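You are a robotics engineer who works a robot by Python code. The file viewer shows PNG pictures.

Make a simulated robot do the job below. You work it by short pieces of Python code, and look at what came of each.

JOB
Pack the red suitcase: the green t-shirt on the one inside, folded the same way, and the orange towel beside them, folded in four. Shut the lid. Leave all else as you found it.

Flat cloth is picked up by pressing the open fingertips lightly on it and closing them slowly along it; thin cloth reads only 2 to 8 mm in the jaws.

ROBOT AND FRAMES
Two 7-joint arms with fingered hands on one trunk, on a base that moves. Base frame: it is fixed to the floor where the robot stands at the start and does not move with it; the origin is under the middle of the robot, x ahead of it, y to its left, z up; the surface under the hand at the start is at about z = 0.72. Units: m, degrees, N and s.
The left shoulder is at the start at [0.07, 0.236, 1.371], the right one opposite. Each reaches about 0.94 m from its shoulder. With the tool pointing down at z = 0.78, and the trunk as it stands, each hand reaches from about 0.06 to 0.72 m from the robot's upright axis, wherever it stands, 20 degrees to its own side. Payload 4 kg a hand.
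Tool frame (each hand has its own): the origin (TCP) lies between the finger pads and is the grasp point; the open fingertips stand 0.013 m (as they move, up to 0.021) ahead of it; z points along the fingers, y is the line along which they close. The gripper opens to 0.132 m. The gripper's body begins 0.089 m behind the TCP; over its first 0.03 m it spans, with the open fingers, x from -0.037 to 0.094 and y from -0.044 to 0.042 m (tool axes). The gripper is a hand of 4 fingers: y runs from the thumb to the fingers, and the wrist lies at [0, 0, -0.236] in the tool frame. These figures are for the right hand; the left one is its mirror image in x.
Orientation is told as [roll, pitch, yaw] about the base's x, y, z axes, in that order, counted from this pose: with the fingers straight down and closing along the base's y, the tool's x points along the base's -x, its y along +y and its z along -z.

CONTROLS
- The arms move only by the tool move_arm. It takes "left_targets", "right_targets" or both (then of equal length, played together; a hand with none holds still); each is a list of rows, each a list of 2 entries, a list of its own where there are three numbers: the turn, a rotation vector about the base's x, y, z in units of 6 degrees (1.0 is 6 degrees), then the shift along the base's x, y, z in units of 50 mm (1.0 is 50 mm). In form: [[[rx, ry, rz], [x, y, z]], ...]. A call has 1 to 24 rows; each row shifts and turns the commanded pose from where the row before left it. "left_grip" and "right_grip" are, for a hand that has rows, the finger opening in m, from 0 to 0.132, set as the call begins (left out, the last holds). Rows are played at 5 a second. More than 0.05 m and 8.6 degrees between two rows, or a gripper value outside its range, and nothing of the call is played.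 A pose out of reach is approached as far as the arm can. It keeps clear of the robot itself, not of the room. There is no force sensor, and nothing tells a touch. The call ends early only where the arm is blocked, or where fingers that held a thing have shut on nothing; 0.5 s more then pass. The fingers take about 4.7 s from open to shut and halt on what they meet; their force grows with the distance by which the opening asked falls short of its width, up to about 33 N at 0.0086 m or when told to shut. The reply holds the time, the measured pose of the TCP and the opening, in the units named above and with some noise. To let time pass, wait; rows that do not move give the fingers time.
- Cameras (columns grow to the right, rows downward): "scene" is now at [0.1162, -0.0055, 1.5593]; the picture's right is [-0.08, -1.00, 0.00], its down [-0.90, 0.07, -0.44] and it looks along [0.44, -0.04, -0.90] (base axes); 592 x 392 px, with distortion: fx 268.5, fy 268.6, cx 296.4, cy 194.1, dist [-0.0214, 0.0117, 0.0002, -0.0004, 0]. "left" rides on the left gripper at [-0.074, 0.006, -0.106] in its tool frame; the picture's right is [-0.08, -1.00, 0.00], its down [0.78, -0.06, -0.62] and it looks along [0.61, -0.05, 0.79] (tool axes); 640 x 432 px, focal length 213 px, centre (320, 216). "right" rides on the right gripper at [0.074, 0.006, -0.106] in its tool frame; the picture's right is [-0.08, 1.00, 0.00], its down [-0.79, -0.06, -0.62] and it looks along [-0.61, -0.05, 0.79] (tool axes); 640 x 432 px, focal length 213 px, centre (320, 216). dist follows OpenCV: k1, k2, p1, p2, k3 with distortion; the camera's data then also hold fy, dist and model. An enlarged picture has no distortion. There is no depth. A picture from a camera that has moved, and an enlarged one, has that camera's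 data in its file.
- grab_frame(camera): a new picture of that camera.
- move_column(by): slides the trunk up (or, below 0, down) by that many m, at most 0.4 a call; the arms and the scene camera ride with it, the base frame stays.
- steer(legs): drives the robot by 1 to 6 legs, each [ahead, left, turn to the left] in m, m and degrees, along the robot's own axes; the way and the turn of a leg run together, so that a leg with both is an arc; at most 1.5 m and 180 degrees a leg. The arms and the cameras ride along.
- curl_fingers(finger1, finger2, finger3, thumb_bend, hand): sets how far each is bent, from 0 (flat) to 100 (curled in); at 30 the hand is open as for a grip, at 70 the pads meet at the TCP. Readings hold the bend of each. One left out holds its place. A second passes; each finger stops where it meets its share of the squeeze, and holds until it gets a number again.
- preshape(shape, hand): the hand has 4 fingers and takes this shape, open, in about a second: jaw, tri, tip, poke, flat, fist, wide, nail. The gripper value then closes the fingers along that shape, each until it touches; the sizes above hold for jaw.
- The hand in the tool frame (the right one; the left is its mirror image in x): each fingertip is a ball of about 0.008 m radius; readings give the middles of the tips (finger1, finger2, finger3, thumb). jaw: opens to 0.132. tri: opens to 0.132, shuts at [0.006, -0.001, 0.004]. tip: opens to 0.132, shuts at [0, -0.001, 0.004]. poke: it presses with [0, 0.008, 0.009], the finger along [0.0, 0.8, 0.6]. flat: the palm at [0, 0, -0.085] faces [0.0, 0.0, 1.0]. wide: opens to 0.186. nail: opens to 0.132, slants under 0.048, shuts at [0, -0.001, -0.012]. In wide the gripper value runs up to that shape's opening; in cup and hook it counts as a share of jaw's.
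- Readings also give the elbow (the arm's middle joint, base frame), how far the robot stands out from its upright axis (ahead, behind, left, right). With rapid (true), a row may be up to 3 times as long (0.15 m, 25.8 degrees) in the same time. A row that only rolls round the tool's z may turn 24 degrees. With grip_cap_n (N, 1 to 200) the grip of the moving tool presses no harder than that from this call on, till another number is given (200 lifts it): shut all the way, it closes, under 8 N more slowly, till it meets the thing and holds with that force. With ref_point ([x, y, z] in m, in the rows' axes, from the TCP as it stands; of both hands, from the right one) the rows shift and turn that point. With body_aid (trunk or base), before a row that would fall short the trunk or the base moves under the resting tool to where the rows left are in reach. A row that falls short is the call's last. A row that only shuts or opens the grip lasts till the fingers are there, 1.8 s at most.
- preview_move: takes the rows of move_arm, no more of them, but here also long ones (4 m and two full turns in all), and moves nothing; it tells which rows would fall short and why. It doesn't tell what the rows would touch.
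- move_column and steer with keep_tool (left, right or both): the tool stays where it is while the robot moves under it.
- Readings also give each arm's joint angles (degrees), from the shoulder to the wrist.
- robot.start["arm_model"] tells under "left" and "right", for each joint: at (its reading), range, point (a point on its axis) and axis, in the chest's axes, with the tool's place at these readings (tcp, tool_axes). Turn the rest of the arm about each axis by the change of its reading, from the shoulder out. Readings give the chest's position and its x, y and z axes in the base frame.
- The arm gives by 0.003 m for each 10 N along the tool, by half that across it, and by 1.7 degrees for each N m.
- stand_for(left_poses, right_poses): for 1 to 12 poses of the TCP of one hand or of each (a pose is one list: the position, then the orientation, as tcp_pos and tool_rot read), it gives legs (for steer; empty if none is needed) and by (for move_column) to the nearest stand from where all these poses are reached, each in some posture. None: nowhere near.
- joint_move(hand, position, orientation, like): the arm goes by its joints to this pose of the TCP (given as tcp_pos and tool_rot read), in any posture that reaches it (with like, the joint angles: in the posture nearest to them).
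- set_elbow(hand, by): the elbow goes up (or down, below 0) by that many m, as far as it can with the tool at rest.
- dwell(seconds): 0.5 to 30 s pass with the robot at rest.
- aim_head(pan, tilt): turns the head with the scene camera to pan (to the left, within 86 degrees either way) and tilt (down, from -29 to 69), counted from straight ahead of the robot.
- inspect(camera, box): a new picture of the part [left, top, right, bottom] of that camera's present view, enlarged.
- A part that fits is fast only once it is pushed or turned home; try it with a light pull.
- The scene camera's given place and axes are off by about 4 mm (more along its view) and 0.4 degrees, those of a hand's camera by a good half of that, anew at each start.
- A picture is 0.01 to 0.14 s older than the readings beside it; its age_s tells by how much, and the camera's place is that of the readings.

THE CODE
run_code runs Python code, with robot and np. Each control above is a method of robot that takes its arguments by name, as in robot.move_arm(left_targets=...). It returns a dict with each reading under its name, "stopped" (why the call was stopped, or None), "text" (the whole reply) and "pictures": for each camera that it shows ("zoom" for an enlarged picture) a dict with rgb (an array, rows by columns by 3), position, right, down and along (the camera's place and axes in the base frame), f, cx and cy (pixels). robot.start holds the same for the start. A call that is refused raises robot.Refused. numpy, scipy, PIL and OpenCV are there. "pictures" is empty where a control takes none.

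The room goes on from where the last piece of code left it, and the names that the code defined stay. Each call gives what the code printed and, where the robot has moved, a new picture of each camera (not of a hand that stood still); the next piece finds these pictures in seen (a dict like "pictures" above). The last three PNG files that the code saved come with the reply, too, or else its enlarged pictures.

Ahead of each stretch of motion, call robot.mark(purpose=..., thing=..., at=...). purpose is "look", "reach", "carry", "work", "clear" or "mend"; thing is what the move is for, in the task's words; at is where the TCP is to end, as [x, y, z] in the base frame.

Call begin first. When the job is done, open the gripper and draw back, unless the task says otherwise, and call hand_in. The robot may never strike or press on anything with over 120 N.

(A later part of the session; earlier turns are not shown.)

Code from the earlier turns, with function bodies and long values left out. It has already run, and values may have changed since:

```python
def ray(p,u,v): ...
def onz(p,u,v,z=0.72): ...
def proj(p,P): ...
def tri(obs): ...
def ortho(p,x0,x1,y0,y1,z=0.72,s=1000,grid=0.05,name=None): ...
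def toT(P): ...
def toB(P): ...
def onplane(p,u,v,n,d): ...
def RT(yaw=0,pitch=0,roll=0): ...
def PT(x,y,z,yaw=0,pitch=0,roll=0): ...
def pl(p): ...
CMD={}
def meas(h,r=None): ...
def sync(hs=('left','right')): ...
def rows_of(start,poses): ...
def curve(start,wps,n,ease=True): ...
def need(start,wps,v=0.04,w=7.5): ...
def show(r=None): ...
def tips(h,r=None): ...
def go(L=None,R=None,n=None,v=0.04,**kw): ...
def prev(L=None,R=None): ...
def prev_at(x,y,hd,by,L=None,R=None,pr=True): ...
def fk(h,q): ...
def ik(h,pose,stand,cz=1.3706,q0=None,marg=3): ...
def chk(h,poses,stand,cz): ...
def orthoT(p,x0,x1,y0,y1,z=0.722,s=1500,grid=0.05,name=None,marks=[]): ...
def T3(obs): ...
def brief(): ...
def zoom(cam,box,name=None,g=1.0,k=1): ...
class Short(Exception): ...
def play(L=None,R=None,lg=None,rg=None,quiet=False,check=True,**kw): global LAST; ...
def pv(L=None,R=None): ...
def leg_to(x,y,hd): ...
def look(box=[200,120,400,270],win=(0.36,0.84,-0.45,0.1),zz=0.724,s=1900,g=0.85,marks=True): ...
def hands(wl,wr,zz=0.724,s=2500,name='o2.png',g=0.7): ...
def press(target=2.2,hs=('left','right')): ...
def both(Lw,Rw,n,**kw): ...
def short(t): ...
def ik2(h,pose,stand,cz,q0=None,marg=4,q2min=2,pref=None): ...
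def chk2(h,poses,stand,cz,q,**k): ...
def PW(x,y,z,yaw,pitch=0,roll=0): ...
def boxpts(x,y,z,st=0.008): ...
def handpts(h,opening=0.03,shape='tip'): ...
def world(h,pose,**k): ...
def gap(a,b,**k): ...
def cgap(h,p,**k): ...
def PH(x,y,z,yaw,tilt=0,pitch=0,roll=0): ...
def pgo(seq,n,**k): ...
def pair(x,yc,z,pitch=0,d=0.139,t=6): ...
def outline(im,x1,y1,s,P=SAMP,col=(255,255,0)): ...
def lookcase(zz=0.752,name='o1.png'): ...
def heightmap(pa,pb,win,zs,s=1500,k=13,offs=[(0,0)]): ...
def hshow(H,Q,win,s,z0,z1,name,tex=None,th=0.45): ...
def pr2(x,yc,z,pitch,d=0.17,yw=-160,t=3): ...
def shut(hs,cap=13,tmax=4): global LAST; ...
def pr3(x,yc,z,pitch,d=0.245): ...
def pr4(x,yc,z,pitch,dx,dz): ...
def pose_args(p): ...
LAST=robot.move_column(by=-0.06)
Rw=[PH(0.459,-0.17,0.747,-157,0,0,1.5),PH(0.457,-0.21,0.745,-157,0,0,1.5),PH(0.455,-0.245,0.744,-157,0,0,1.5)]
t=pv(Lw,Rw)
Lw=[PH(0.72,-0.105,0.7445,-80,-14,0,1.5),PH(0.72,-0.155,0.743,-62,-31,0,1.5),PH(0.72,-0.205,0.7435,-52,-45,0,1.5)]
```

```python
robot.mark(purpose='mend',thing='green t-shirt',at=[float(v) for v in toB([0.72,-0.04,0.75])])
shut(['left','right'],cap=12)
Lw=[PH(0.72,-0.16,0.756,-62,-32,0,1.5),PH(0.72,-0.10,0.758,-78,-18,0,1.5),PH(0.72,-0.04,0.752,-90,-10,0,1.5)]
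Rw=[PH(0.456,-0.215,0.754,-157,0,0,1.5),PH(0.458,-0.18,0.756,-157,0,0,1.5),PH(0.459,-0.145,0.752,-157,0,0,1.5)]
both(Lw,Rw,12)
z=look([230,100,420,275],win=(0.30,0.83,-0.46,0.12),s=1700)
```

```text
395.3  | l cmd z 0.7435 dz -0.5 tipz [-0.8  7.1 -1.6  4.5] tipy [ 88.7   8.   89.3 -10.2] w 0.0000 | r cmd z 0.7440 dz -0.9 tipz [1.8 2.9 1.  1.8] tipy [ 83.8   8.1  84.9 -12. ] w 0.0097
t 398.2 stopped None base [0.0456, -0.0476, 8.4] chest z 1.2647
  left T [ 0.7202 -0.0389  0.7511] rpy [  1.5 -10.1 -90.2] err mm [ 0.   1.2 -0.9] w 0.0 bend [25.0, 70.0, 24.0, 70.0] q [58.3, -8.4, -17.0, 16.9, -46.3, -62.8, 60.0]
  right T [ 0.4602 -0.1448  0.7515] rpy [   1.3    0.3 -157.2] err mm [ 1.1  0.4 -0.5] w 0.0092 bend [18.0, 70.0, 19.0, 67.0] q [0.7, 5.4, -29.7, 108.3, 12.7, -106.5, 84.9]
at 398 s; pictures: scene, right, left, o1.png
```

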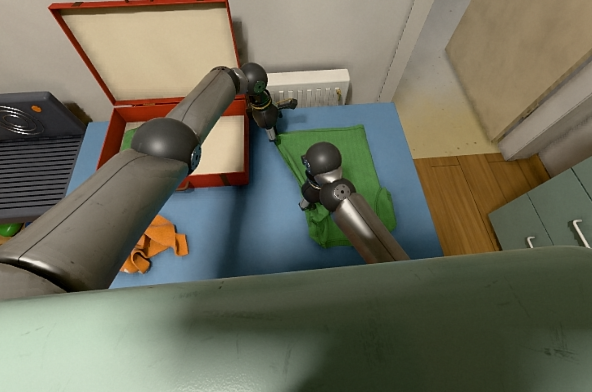

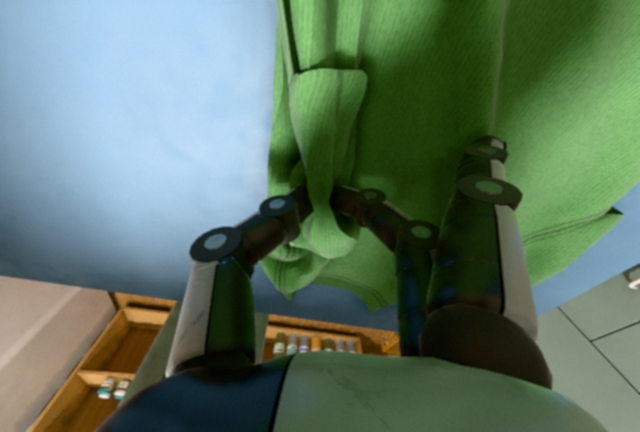

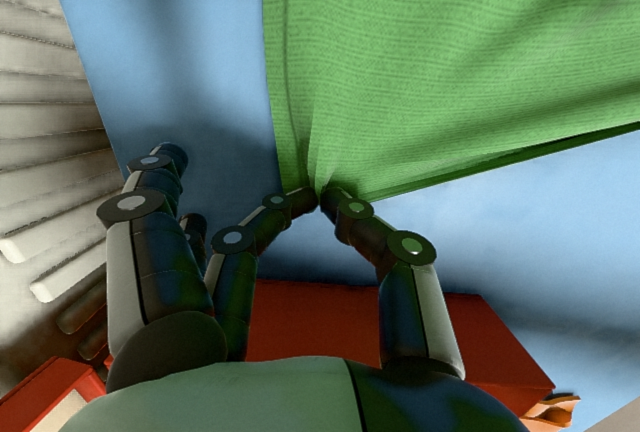

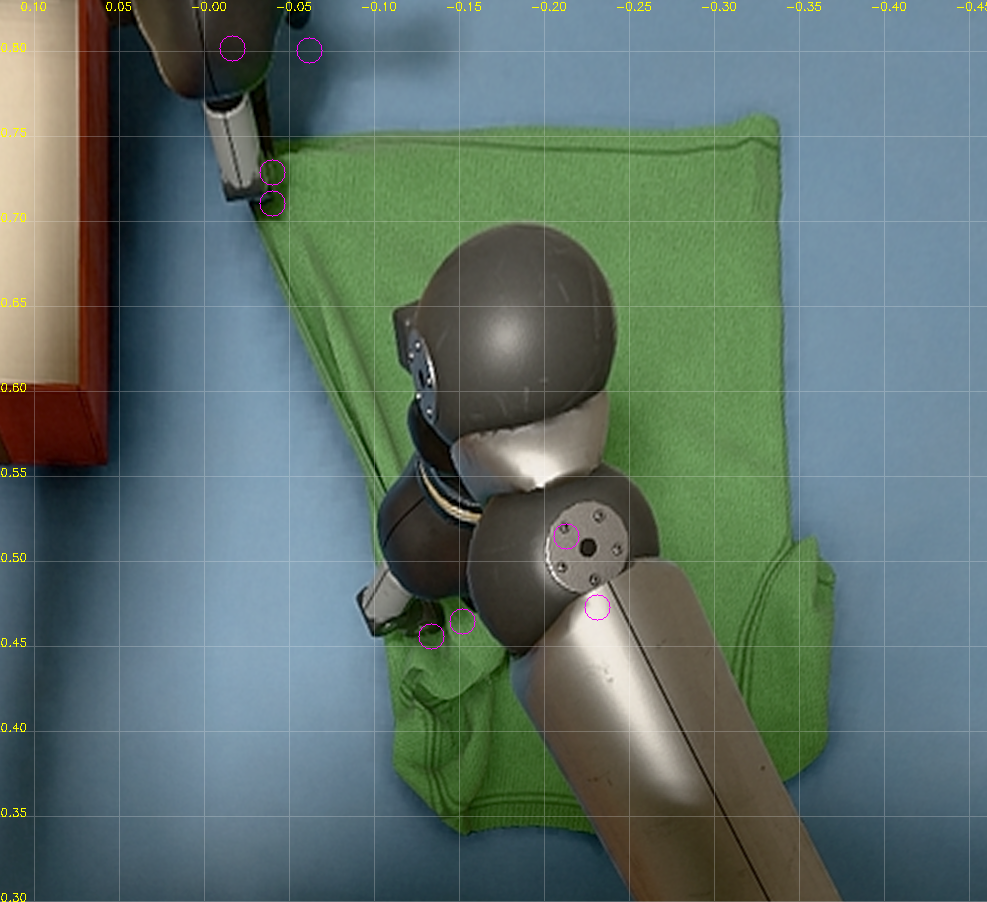

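```python
go([PH(0.72,-0.042,0.743,-90,-10,0,1.5)],None,n=2,quiet=True)
play([CMD['left']],None,lg=0.03,quiet=True,check=False)
robot.mark(purpose='work',thing='green t-shirt',at=[float(v) for v in toB([0.462,-0.2,0.75])])
go([PH(0.71,-0.035,0.79,-90,-10,-3),PH(0.64,0.06,0.87,-95,-10,-10)],[PH(0.46,-0.14,0.795,-157,0,0,1.5),PH(0.463,-0.175,0.785,-157,0,0,1.5),PH(0.464,-0.20,0.752,-157,0,0,1.5)],n=10)
z=look([230,100,420,275],win=(0.30,0.83,-0.46,0.12),s=1700)
```

```text
Traceback (most recent call last):
  File "code162", line 4, in <module>
    go([PH(0.71,-0.035,0.79,-90,-10,-3),PH(0.64,0.06,0.87,-95,-10,-10)],[PH(0.46,-0.14,0.795,-157,0,0,1.5),PH(0.463,-0.175,0.785,-157,0,0,1.5),PH(0.464,-0.20,0.752,-157,0,0,1.5)],n=10)
    ~~^^^^^^^^^^^^^^^^^^^^^^^^^^^^^^^^^^^^^^^^^^^^^^^^^^^^^^^^^^^^^^^^^^^^^^^^^^^^^^^^^^^^^^^^^^^^^^^^^^^^^^^^^^^^^^^^^^^^^^^^^^^^^^^^^^^^^^^^^^^^^^^^^^^^^^^^^^^^^^^^^^^^^^^^^^^^^^^^^^
  File "code5", line 69, in go
    return play(curve(CMD['left'],L,n) if L else None,curve(CMD['right'],R,n) if R else None,**kw)
  File "code22", line 13, in play
    if 'every row is in reach' not in t: raise Short(' | '.join(l for l in t.split('\n') if 'fingertips' not in l))
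                                         ^^^^^^^^^^^^^^^^^^^^^^^^^^^^^^^^^^^^^^^^^^^^^^^^^^^^^^^^^^^^^^^^^^^^^^^^^^
Short: left hand would fall short: row 7, 8, 9, 10 (row 7: the arm would meet the robot's body; short by 0.021 m and 1.0 degrees; another posture of the arm reaches the last pose; with body_aid the robot looks for a place from which the rows are in reach)
at 401 s; pictures: scene, left
```

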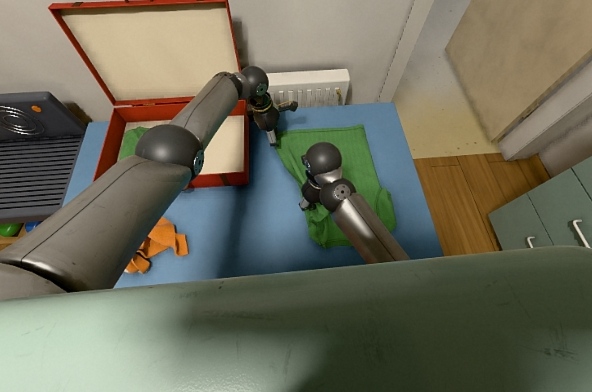

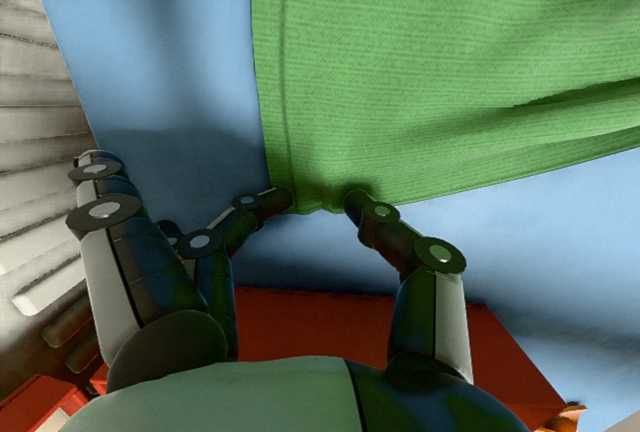

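```python
Rw=[PH(0.46,-0.14,0.795,-157,0,0,1.5),PH(0.463,-0.175,0.785,-157,0,0,1.5),PH(0.464,-0.20,0.752,-157,0,0,1.5)]
for Lw in ([PH(0.715,-0.035,0.79,-90,-10,0),PH(0.70,0.0,0.84,-90,-10,0)],[PH(0.715,-0.035,0.79,-90,-10,0),PH(0.70,-0.01,0.82,-90,-10,0)],[PH(0.718,-0.03,0.80,-90,-10,0)]):
    try:
        go(Lw,Rw,n=10); break
    except Short as e: print(str(e)[:150])
z=look([230,100,420,275],win=(0.30,0.83,-0.46,0.12),s=1700)
```

```text
t 403.7 stopped None base [0.0456, -0.0476, 8.4] chest z 1.2645
  left T [0.699  0.0021 0.839 ] rpy [  0.1  -9.9 -89.9] err mm [-1.3  2.  -1. ] w 0.0299 bend [1.0, 61.0, 1.0, 61.0] q [54.1, -8.1, 6.2, 36.9, -82.5, -89.9, 85.3]
  right T [ 0.4649 -0.2001  0.7509] rpy [   1.5    0.  -157.2] err mm [ 0.9  0.  -1.1] w 0.0092 bend [18.0, 70.0, 19.0, 67.0] q [-1.9, 6.6, -21.8, 110.5, 13.3, -106.5, 76.7]
at 404 s; pictures: scene, right, left, o1.png
```

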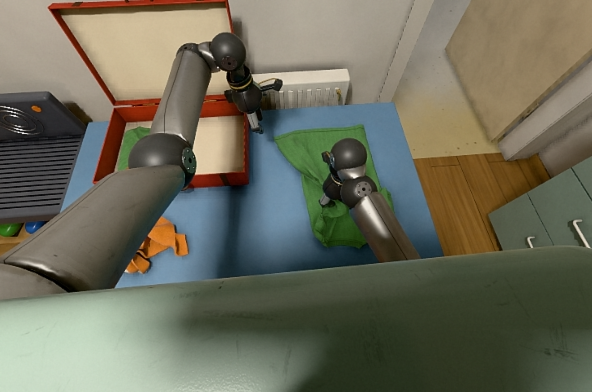

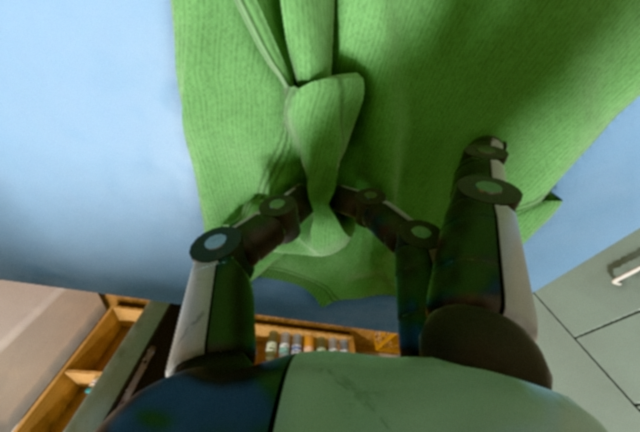

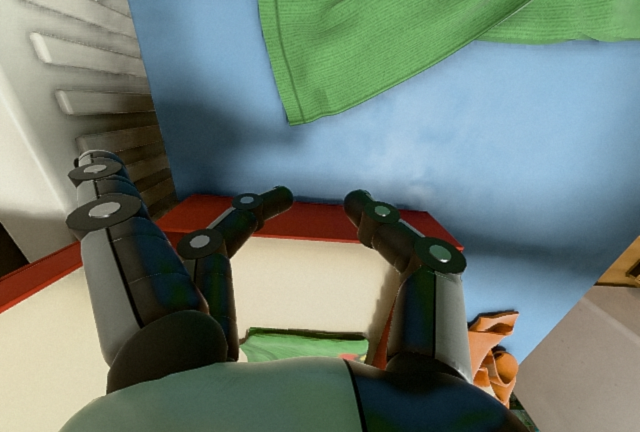

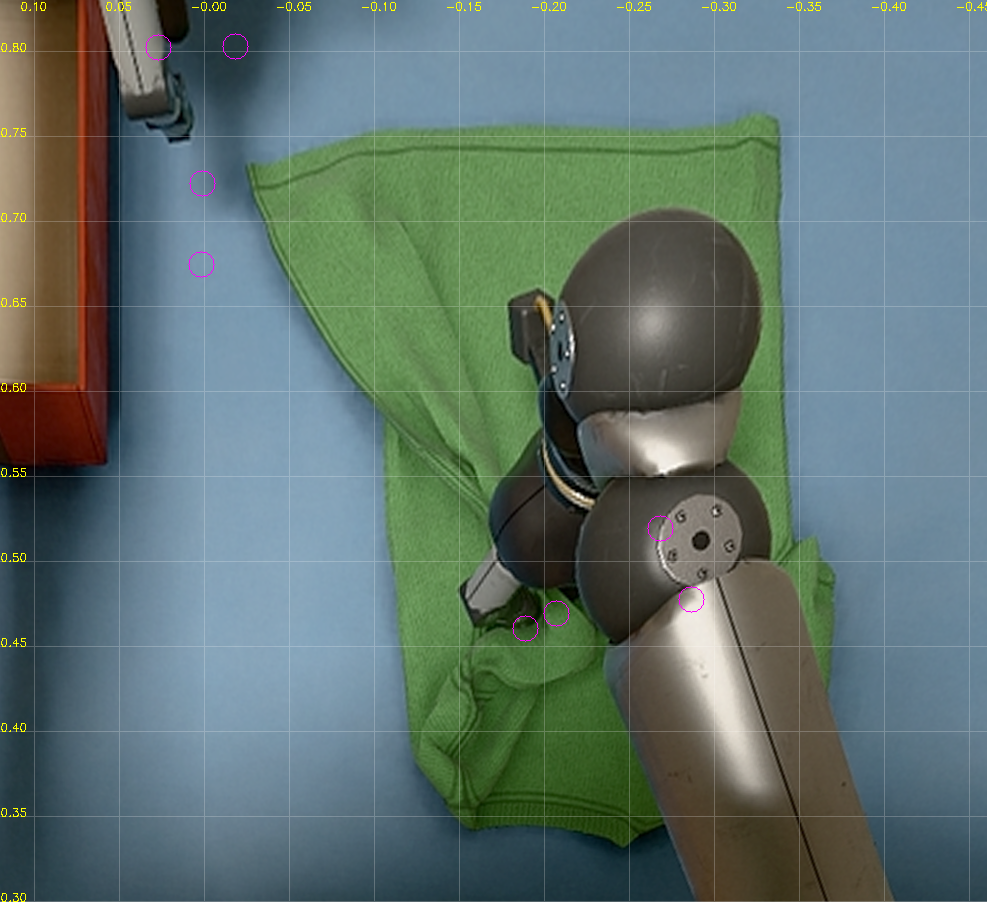

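```python
print(LAST['left_elbow'])
for p in [PH(0.60,0.15,0.90,-90,-10,-10),PH(0.68,0.18,0.88,-90,-10,0),PH(0.68,0.2,0.88,-90,0,0),PH(0.60,0.10,0.88,-120,0,0),PH(0.62,0.2,0.88,-130,0,0),PH(0.66,0.15,0.90,-130,0,-20),PH(0.60,0.0,0.90,-90,10,0)]:
    print(toT(p[0]).round(2),pv(curve(CMD['left'],[p],8))[:130])
pC=PH(0.712,-0.049,0.7355,-66,5,0,1.5)
Rw=[PH(0.47,-0.2,0.80,-150),PH(0.65,-0.08,0.80,-90,5),pC,PH(0.714,-0.07,0.785,-75,35),PH(0.718,-0.125,0.775,-88,62),PH(0.72,-0.155,0.752,-90,72)]
print(pv(None,Rw)); print([round(float(world('right',p,opening=0.0,shape='tip')[:,2].min()),4) for p in Rw])
```

```text
[0.384, 0.194, 1.0881]
[0.6  0.15 0.9 ] left hand would fall short: row 7, 8 (row 7: joint 6 at its end (1 is at the shoulder); short by 0.009 m and 0.0 degrees; another 
[0.68 0.18 0.88] every row is in reach
[0.68 0.2  0.88] every row is in reach
[0.6  0.1  0.88] left hand would fall short: row 6, 7, 8 (row 6: joint 6 at its end (1 is at the shoulder); short by 0.021 m and 5.0 degrees; anoth
[0.62 0.2  0.88] left hand would fall short: row 5, 6, 7, 8 (row 5: joint 6 at its end (1 is at the shoulder); short by 0.005 m and 1.0 degrees; an
[0.66 0.15 0.9 ] every row is in reach
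[0.6 0.  0.9] left hand would fall short: row 5, 6, 7, 8 (row 5: joint 6 at its end (1 is at the shoulder); short by 0.005 m and 1.0 degrees; an
right hand would fall short: row 2, 3, 4, 5, 6 (row 2: the arm would meet the robot's body; short by 0.018 m and 5.0 degrees; the last pose is in reac
[0.7864, 0.7856, 0.722, 0.7617, 0.7447, 0.7203]
at 404 s; pictures: scene
```

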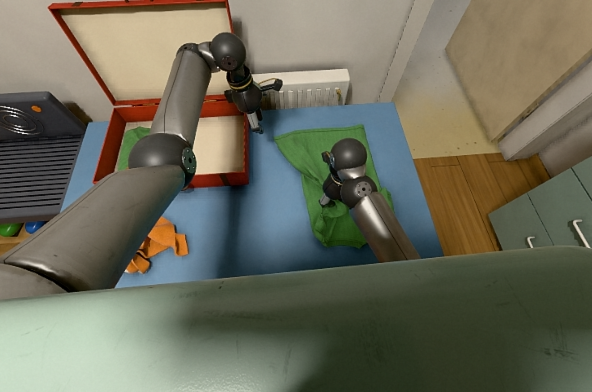

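```python
play(None,[CMD['right']],rg=0.036,quiet=True,check=False)
robot.mark(purpose='reach',thing='green t-shirt',at=[float(v) for v in pC[0]])
go([PH(0.69,0.08,0.88,-100,-5,-8),PH(0.66,0.20,0.90,-115,0,-20)],[PH(0.465,-0.2,0.79,-155,0,0,1.5),PH(0.53,-0.2,0.83,-130,3,0,1.5)],v=0.035)
z=look([230,100,420,275],win=(0.30,0.83,-0.46,0.12),s=1700)
for tl in (5,15):
    pC=PH(0.712,-0.049,0.7355,-70,tl,0,1.5)
    Rw=[PH(0.65,-0.09,0.80,-90,tl),pC,PH(0.714,-0.07,0.785,-78,38),PH(0.718,-0.125,0.778,-88,58),PH(0.72,-0.155,0.755,-90,65)]
    print(pv(None,Rw)); print([round(float(world('right',p,opening=0.0,shape='tip')[:,2].min()),4) for p in Rw])
```

```text
t 409.2 stopped None base [0.0456, -0.0476, 8.4] chest z 1.2646
  left T [0.6593 0.2016 0.899 ] rpy [  18.1    8.2 -113.6] err mm [-0.9  1.5 -1. ] w 0.0299 bend [1.0, 61.0, 1.0, 61.0] q [20.5, -1.7, 5.2, 103.4, -6.9, -103.9, -23.6]
  right T [ 0.5306 -0.2     0.8286] rpy [   1.2    3.2 -130.3] err mm [ 0.6  0.1 -1.4] w 0.0364 bend [1.0, 59.0, 1.0, 59.0] q [7.7, -2.8, -10.1, 109.9, -0.9, -114.6, 51.7]
right hand would fall short: row 4, 5 (row 4: the arm is stretched; short by 0.007 m and 3.0 degrees; the last pose is in reach with the trunk moved b
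[0.7856, 0.722, 0.7611, 0.7485, 0.7242]
right hand would fall short: row 1, 2, 3, 4, 5 (row 1: the arm would meet the robot's body; short by 0.077 m and 20.0 degrees; the last pose is in rea
[0.7825, 0.72, 0.7611, 0.7485, 0.7242]
at 409 s; pictures: scene, right, left, o1.png
```

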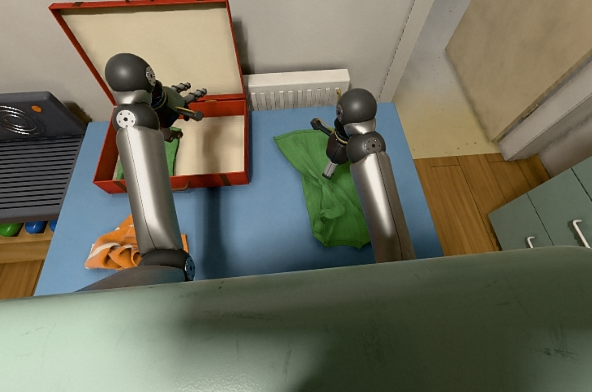

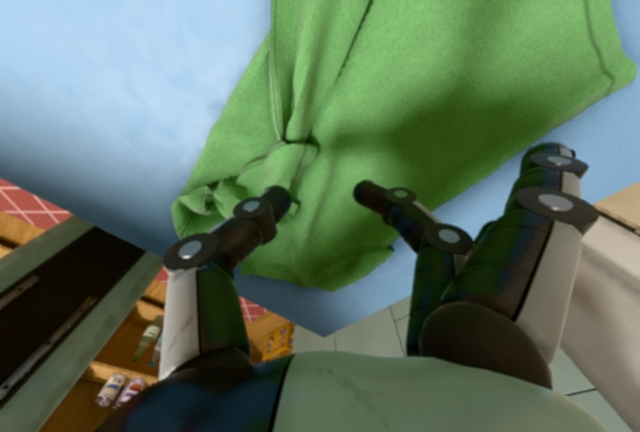

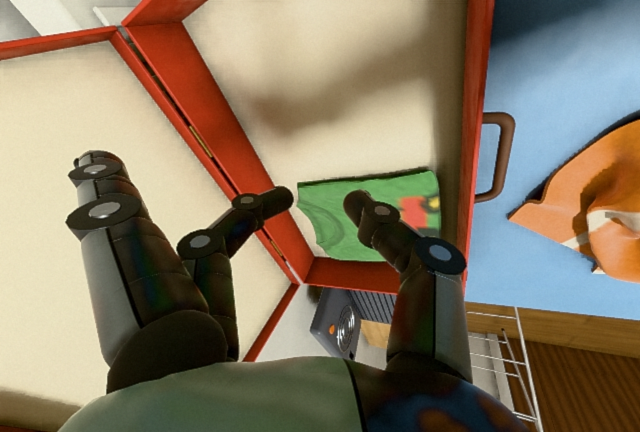

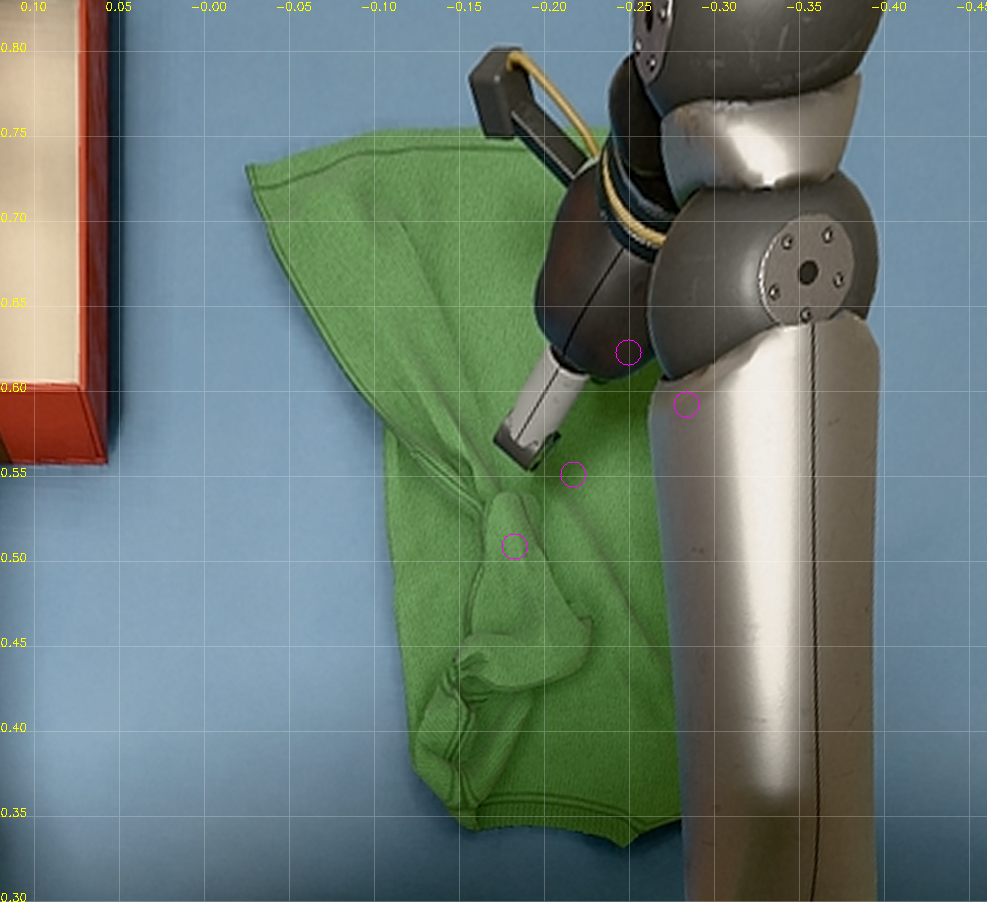

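```python
pC=PH(0.711,-0.05,0.7355,-72,4,0,1.5)
flip=[PH(0.714,-0.068,0.783,-85,35),PH(0.718,-0.122,0.778,-100,56),PH(0.72,-0.155,0.756,-105,63)]
hC=PH(0.708,-0.052,0.765,-72,4,0,1.5)
path=curve(CMD['right'],[PH(0.64,-0.11,0.81,-95,4),hC],12)
print(pv(None,path+[pC]+curve(pC,flip,10)))
go(None,[PH(0.64,-0.11,0.81,-95,4),hC],rg=0.034)
hands(None,(0.70,-0.07),zz=0.727,s=3000)
```

```text
every row is in reach
t 412.4 stopped None base [0.0456, -0.0476, 8.4] chest z 1.2646
  left T [0.6594 0.2015 0.8989] rpy [  18.1    8.2 -113.6] err mm [-0.8  1.4 -1.1] w 0.0299 bend [1.0, 61.0, 1.0, 61.0] q [20.4, -1.7, 5.2, 103.6, -6.9, -103.9, -23.5]
  right T [ 0.7084 -0.052   0.7644] rpy [  1.4   4.  -72.3] err mm [ 0.4  0.  -0.6] w 0.0344 bend [2.0, 60.0, 2.0, 59.0] q [45.7, -14.3, -9.8, 39.4, -15.4, -85.1, 14.8]
at 412 s; pictures: scene, right, o2.png
```

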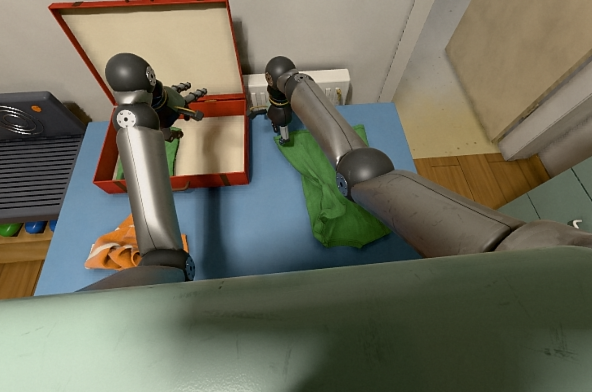

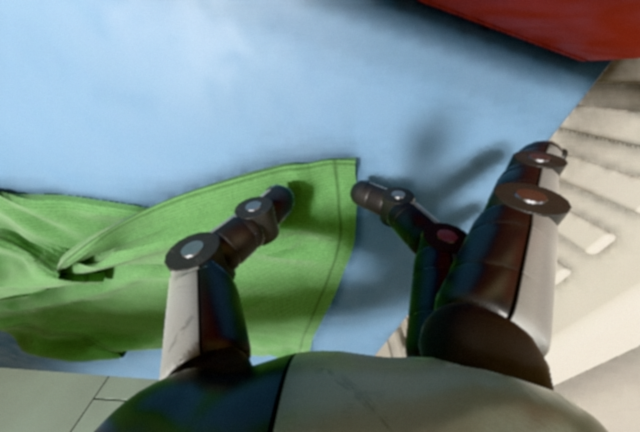

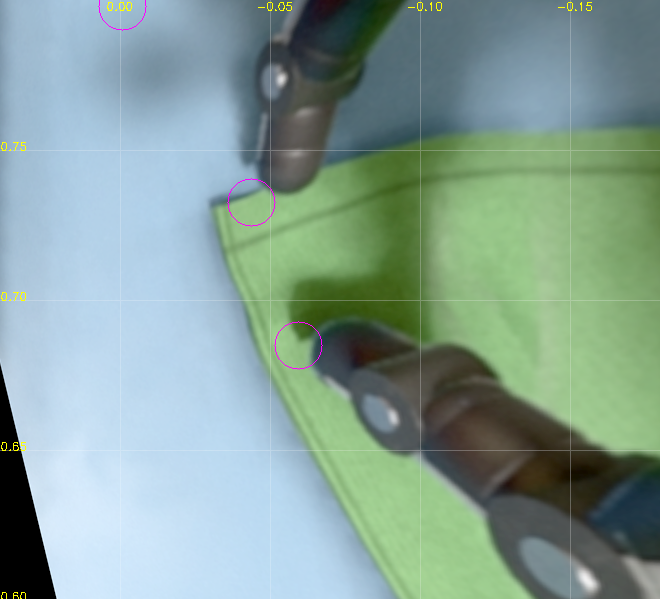

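```python
robot.mark(purpose='work',thing='green t-shirt',at=[float(v) for v in flip[-1][0]])
go(None,[PH(0.702,-0.052,0.7355,-72,4,0,1.5)],n=4,quiet=True); brief()
press(2.2,hs=('right',)); shut(['right'],cap=12)
flip=[PH(0.708,-0.066,0.783,-85,35),PH(0.718,-0.118,0.782,-100,56),PH(0.722,-0.148,0.757,-105,63)]
go(None,flip,n=13)
hands(None,(0.69,-0.12),zz=0.73,s=3000)
z=look([230,100,420,275],win=(0.30,0.83,-0.46,0.12),s=1700)
```

```text
413.7  | l cmd z 0.9000 dz -1.1 tipz [-12.    4.7 -12.1   4.4] tipy [103.4  22.8 103.3 -24.8] w 0.0299 | r cmd z 0.7355 dz 2.2 tipz [-10.6   4.5 -10.8   3.6] tipy [101.1  25.3 101.6 -27.2] w 0.0347
416.8  | l cmd z 0.9000 dz -0.9 tipz [-12.    4.7 -12.1   4.4] tipy [103.4  22.8 103.3 -24.8] w 0.0299 | r cmd z 0.7355 dz 2.4 tipz [-0.2  5.9 -2.   3.5] tipy [ 85.9   6.6  89.8 -11.2] w 0.0013
t 420.4 stopped None base [0.0456, -0.0476, 8.4] chest z 1.2645
  left T [0.6595 0.2009 0.8989] rpy [  18.1    8.2 -113.6] err mm [-0.6  0.8 -1.1] w 0.0299 bend [1.0, 61.0, 1.0, 61.0] q [20.4, -1.7, 5.2, 103.6, -6.9, -104.0, -23.5]
  right T [ 0.7221 -0.1483  0.7565] rpy [  -0.3   63.1 -105.3] err mm [ 0.1 -0.3 -0.5] w 0.0011 bend [26.0, 70.0, 26.0, 68.0] q [46.2, -9.4, 73.9, 33.1, -32.5, -84.0, -0.3]
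at 420 s; pictures: scene, right, o2.png, o1.png
```

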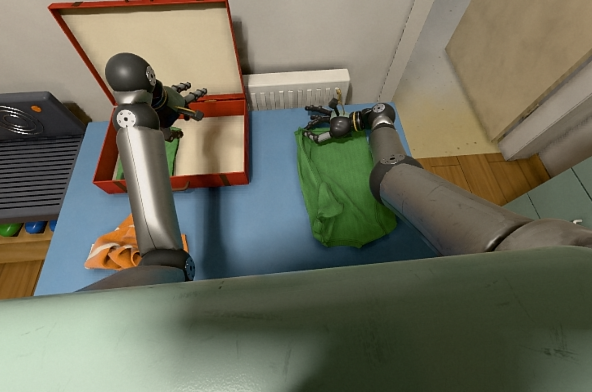

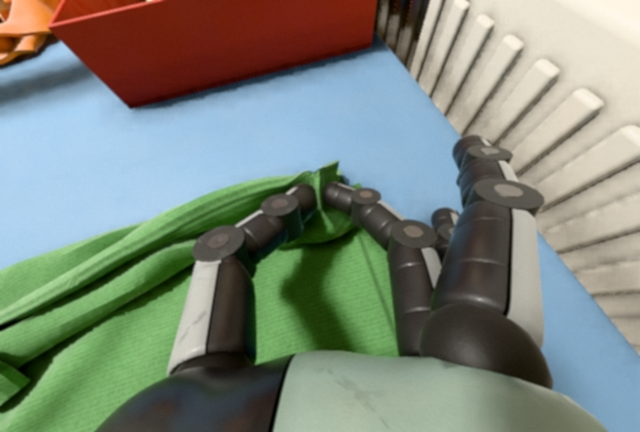

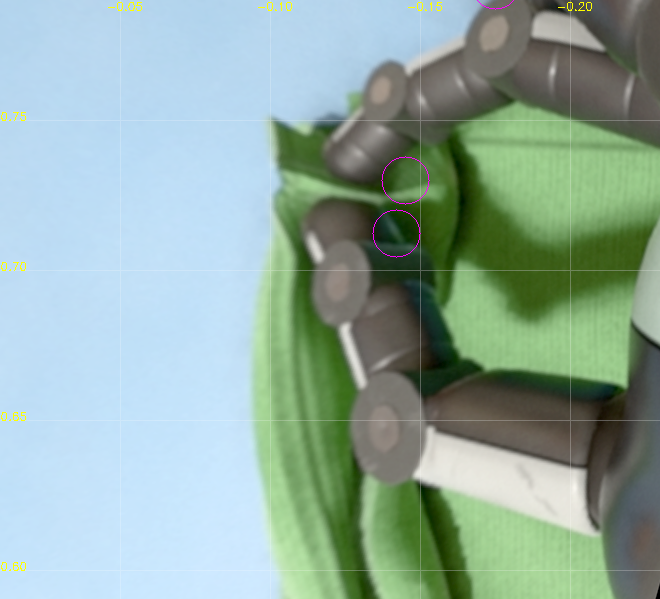

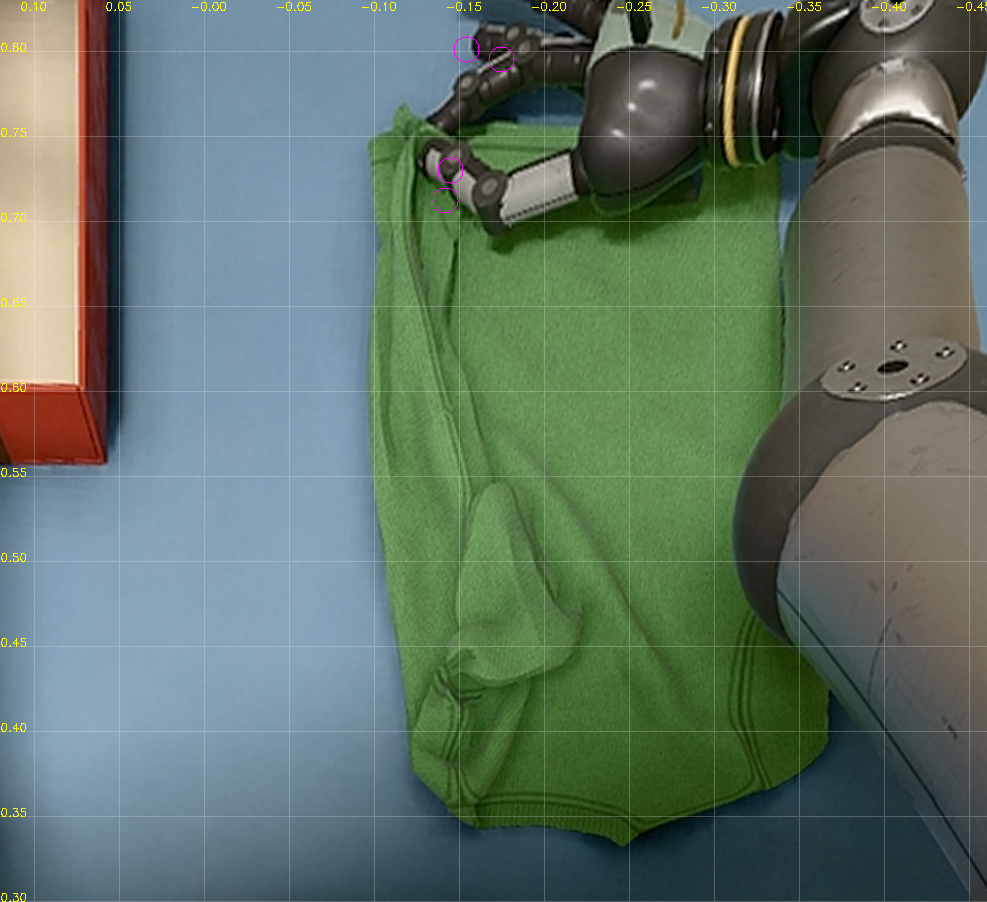

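```python
e2=PH(0.724,-0.166,0.752,-105,58,0,0)
print(world('right',e2,opening=0.0,shape='tip')[:,2].min(),world('right',e2,opening=0.03,shape='tip')[:,2].min())
go(None,[e2],n=3,quiet=True)
play(None,[CMD['right']],rg=0.028,quiet=True,check=False)
robot.mark(purpose='clear',thing='green t-shirt',at=[float(v) for v in toB([0.68,-0.30,0.81])])
go(None,[PH(0.72,-0.20,0.762,-105,55),PH(0.68,-0.32,0.82,-110,30)],v=0.03)
z=look([230,100,420,275],win=(0.30,0.83,-0.46,0.12),s=1700)
```

```text
0.7225108150887388 0.7283680561022265
t 424.6 stopped None base [0.0456, -0.0476, 8.4] chest z 1.2645
  left T [0.6597 0.2009 0.8988] rpy [  18.1    8.2 -113.6] err mm [-0.4  0.8 -1.2] w 0.0299 bend [1.0, 61.0, 1.0, 61.0] q [20.4, -1.7, 5.2, 103.6, -6.9, -103.9, -23.5]
  right T [ 0.679  -0.3196  0.8197] rpy [  -0.5   30.1 -110.4] err mm [-1.   0.3 -0.3] w 0.0284 bend [1.0, 61.0, 1.0, 61.0] q [39.6, -12.6, 52.2, 73.9, -33.4, -106.1, 15.9]
at 425 s; pictures: scene, right, o1.png
```

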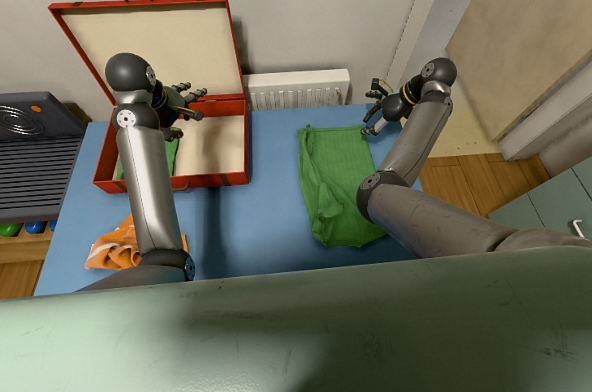

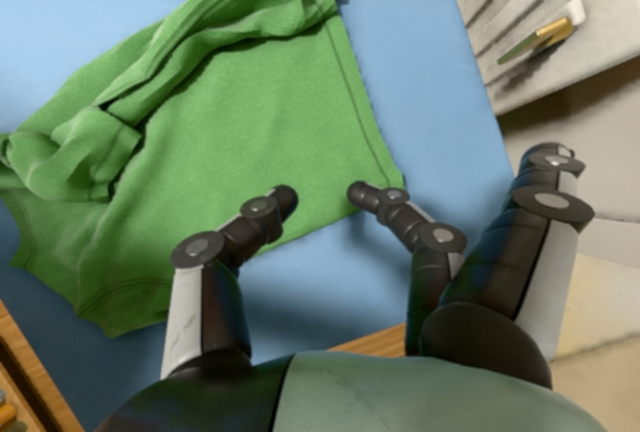

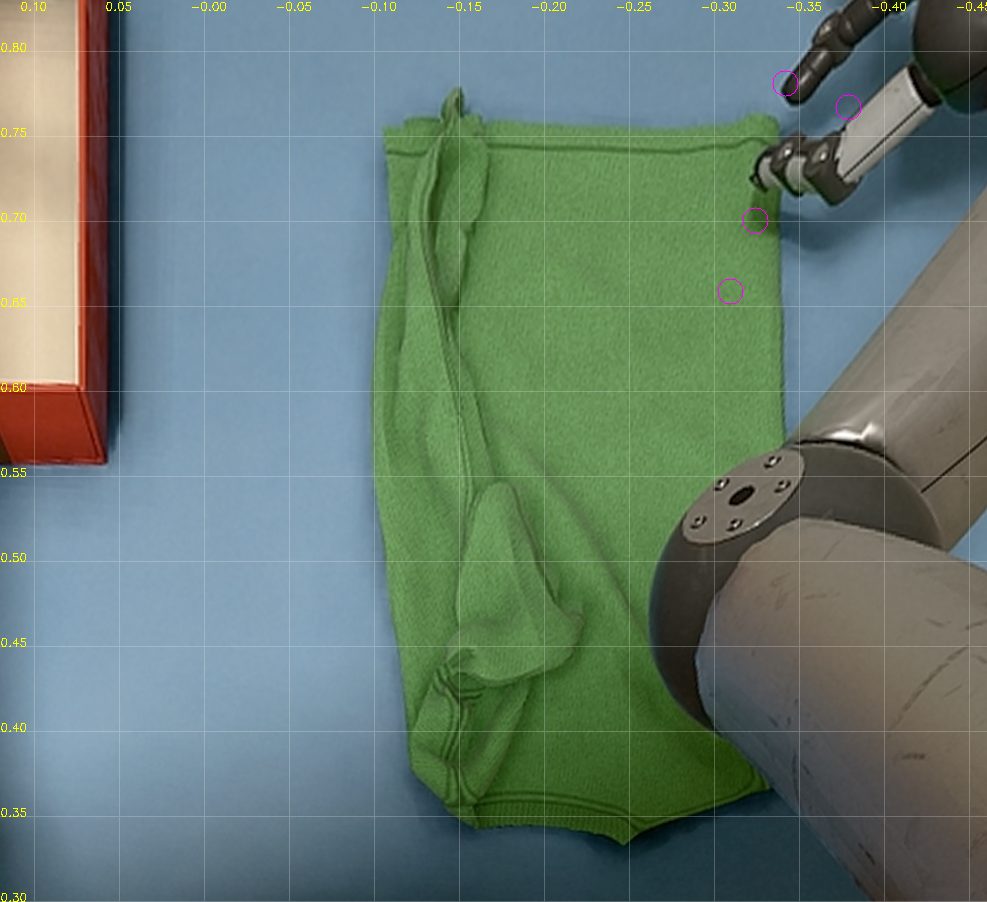

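```python
zr=zoom('right',[0,0,420,283],'z3.png',g=0.75,k=1.5)
hC=PH(0.722,-0.332,0.765,-95,27,0,1.5); pC=PH(0.724,-0.328,0.7365,-95,27,0,1.5)
for te,ye in ((-45,-72),(-40,-75),(-35,-78),(-50,-65)):
    flip=[PH(0.724,-0.312,0.777,-90,0),PH(0.725,-0.268,0.777,(ye-90)/2,te+10),PH(0.726,-0.24,0.754,ye,te)]
    print(te,ye,pv(None,curve(CMD['right'],[hC,pC],5)+curve(pC,flip,12))[:160],round(float(world('right',flip[-1],opening=0.0,shape='tip')[:,2].min()),4))
```

```text
-45 -72 every row is in reach 0.7263
-40 -75 every row is in reach 0.7278
-35 -78 every row is in reach 0.7291
-50 -65 every row is in reach 0.725
at 425 s; pictures: scene, z3.png
```

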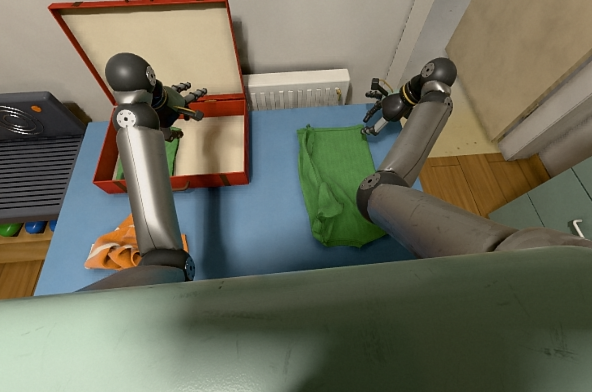

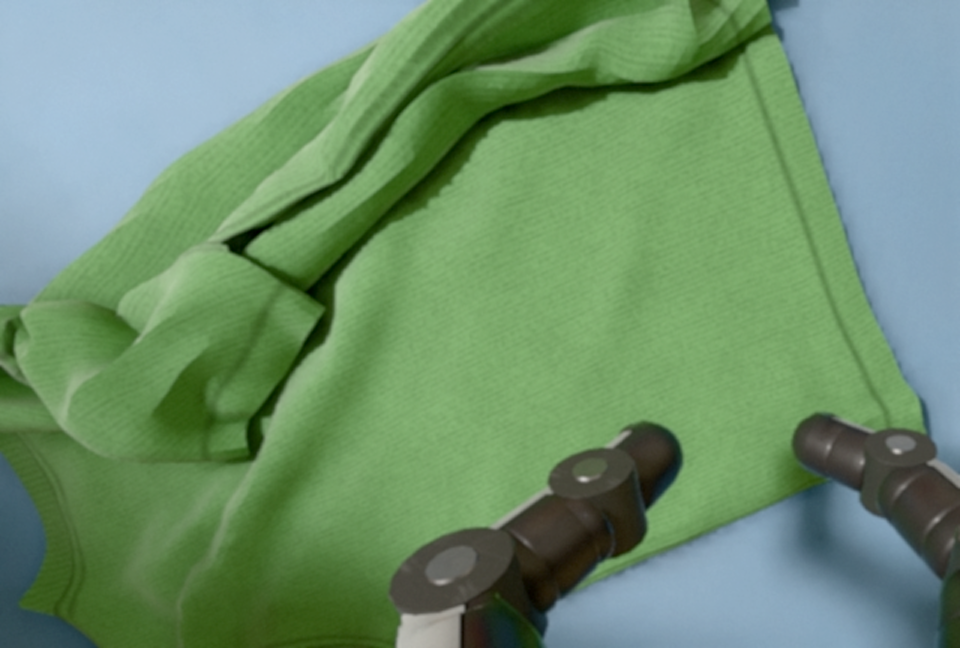

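```python
robot.mark(purpose='reach',thing='green t-shirt',at=[float(v) for v in pC[0]])
go(None,[PH(0.712,-0.335,0.79,-100,28,0,1),PH(0.722,-0.333,0.757,-92,27,0,1.5)],rg=0.034,v=0.025,quiet=True)
hands(None,(0.71,-0.31),zz=0.726,s=3000)
```

```text
at 426 s; pictures: scene, right, o2.png
```

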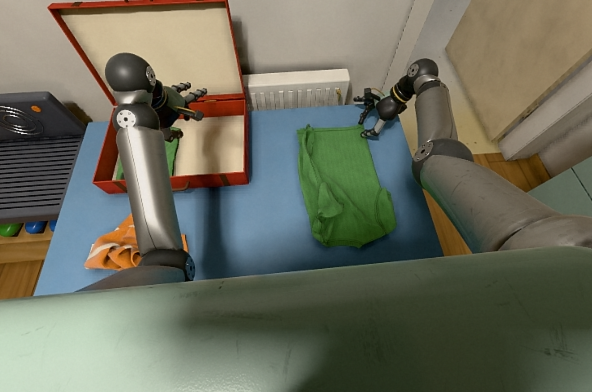

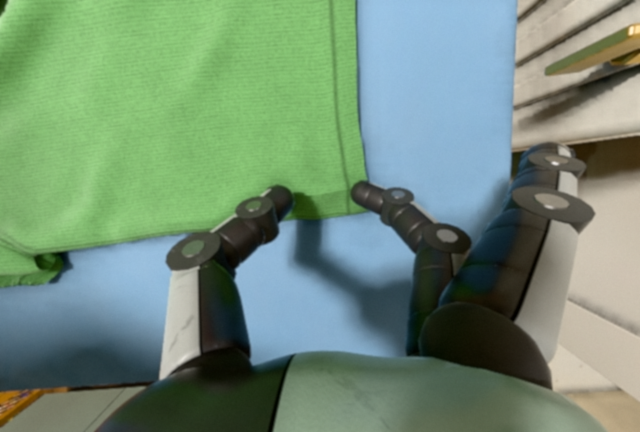

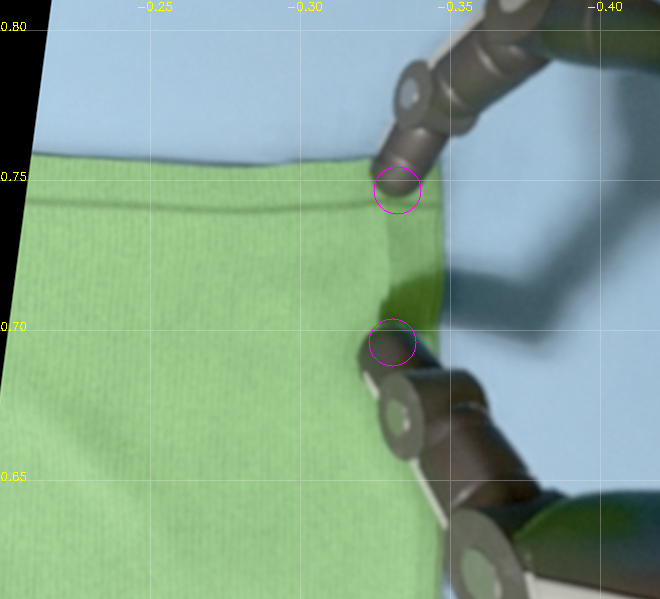

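```python
robot.mark(purpose='work',thing='green t-shirt',at=[float(v) for v in toB([0.726,-0.25,0.752])])
go(None,[PH(0.722,-0.339,0.735,-92,27,0,1.5)],n=3,quiet=True); brief()
press(2.2,hs=('right',)); shut(['right'],cap=12)
flip=[PH(0.723,-0.327,0.772,-88,2),PH(0.725,-0.282,0.776,-80,-30),PH(0.727,-0.25,0.752,-74,-42)]
go(None,flip,n=13)
hands(None,(0.69,-0.26),zz=0.73,s=3000)
z=look([230,100,420,275],win=(0.30,0.83,-0.46,0.12),s=1700)
```

```text
427.0  | l cmd z 0.9000 dz -0.7 tipz [-12.    4.7 -12.1   4.4] tipy [103.4  22.8 103.3 -24.8] w 0.0299 | r cmd z 0.7350 dz 2.2 tipz [-11.7   4.4 -12.4   2.8] tipy [103.3  24.8 103.2 -27. ] w 0.0346
430.1  | l cmd z 0.9000 dz -0.4 tipz [-12.    4.7 -12.1   4.4] tipy [103.4  22.8 103.3 -24.8] w 0.0299 | r cmd z 0.7350 dz 2.7 tipz [-0.5  4.5 -1.   4.4] tipy [ 89.4   1.5  87.8 -17.2] w 0.0000
t 433.3 stopped None base [0.0456, -0.0477, 8.4] chest z 1.2644
  left T [0.6593 0.2011 0.8992] rpy [  18.1    8.2 -113.6] err mm [-0.8  1.  -0.8] w 0.0299 bend [1.0, 61.0, 1.0, 61.0] q [20.4, -1.7, 5.2, 103.7, -6.9, -104.0, -23.5]
  right T [ 0.7266 -0.2502  0.7512] rpy [  0.2 -42.  -74.4] err mm [-0.4 -0.2 -0.8] w 0.0 bend [24.0, 72.0, 24.0, 66.0] q [49.3, 0.7, -55.4, 38.2, -11.6, -89.1, 32.9]
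at 433 s; pictures: scene, right, o2.png, o1.png
```

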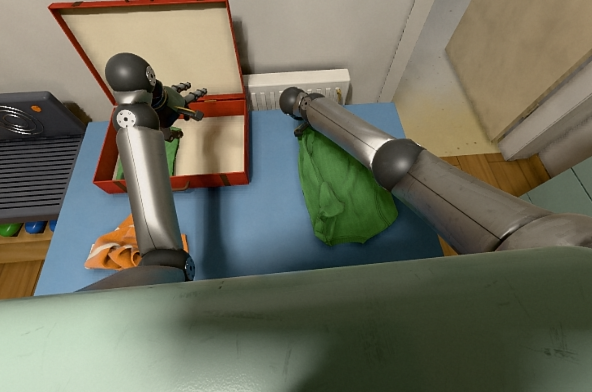

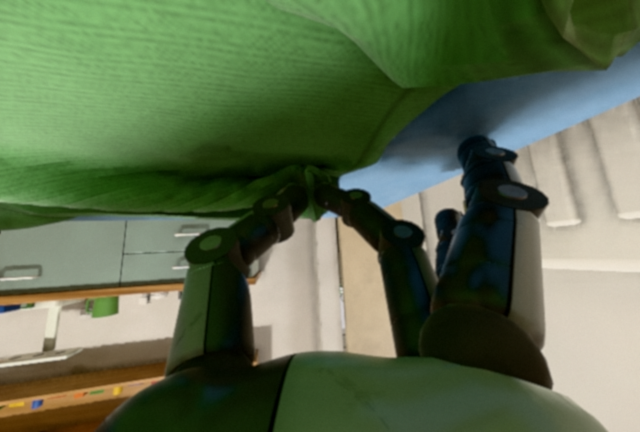

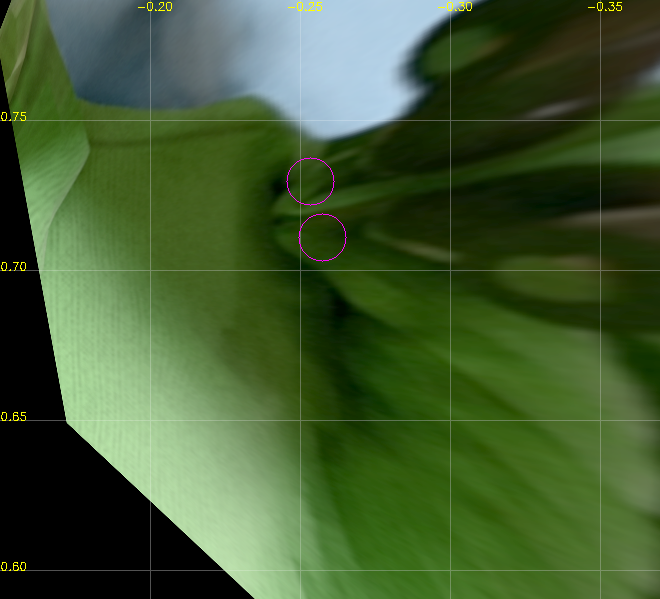

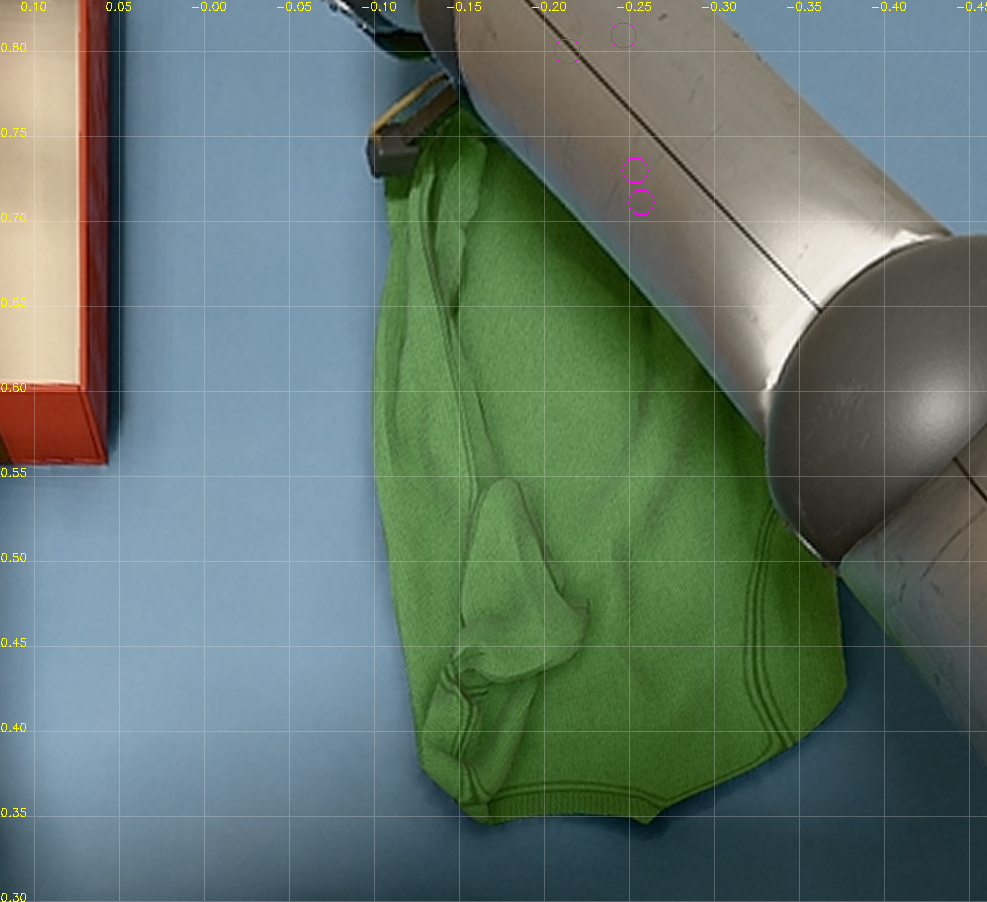

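```python
play(None,[CMD['right']],rg=0.028,quiet=True,check=False)
robot.mark(purpose='reach',thing='green t-shirt',at=[float(v) for v in toB([0.46,-0.36,0.735])])
go(None,[PH(0.72,-0.228,0.775,-76,-38),PH(0.66,-0.27,0.83,-85,-10),PH(0.50,-0.38,0.82,-90,20,0,1.5)],v=0.035,rg=0.036)
z=look([230,100,420,275],win=(0.30,0.83,-0.46,0.12),s=1700)
```

```text
Traceback (most recent call last):
  File "code172", line 3, in <module>
    go(None,[PH(0.72,-0.228,0.775,-76,-38),PH(0.66,-0.27,0.83,-85,-10),PH(0.50,-0.38,0.82,-90,20,0,1.5)],v=0.035,rg=0.036)
    ~~^^^^^^^^^^^^^^^^^^^^^^^^^^^^^^^^^^^^^^^^^^^^^^^^^^^^^^^^^^^^^^^^^^^^^^^^^^^^^^^^^^^^^^^^^^^^^^^^^^^^^^^^^^^^^^^^^^^^
  File "code5", line 69, in go
    return play(curve(CMD['left'],L,n) if L else None,curve(CMD['right'],R,n) if R else None,**kw)
  File "code22", line 13, in play
    if 'every row is in reach' not in t: raise Short(' | '.join(l for l in t.split('\n') if 'fingertips' not in l))
                                         ^^^^^^^^^^^^^^^^^^^^^^^^^^^^^^^^^^^^^^^^^^^^^^^^^^^^^^^^^^^^^^^^^^^^^^^^^^
Short: right hand would fall short: row 10, 11, 12, 13 (row 10: joint 6 at its end (1 is at the shoulder); short by 0.017 m and 2.0 degrees; another posture of the arm reaches the last pose; with body_aid the robot looks for a place from which the rows are in reach)
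at 435 s; pictures: scene, right
```

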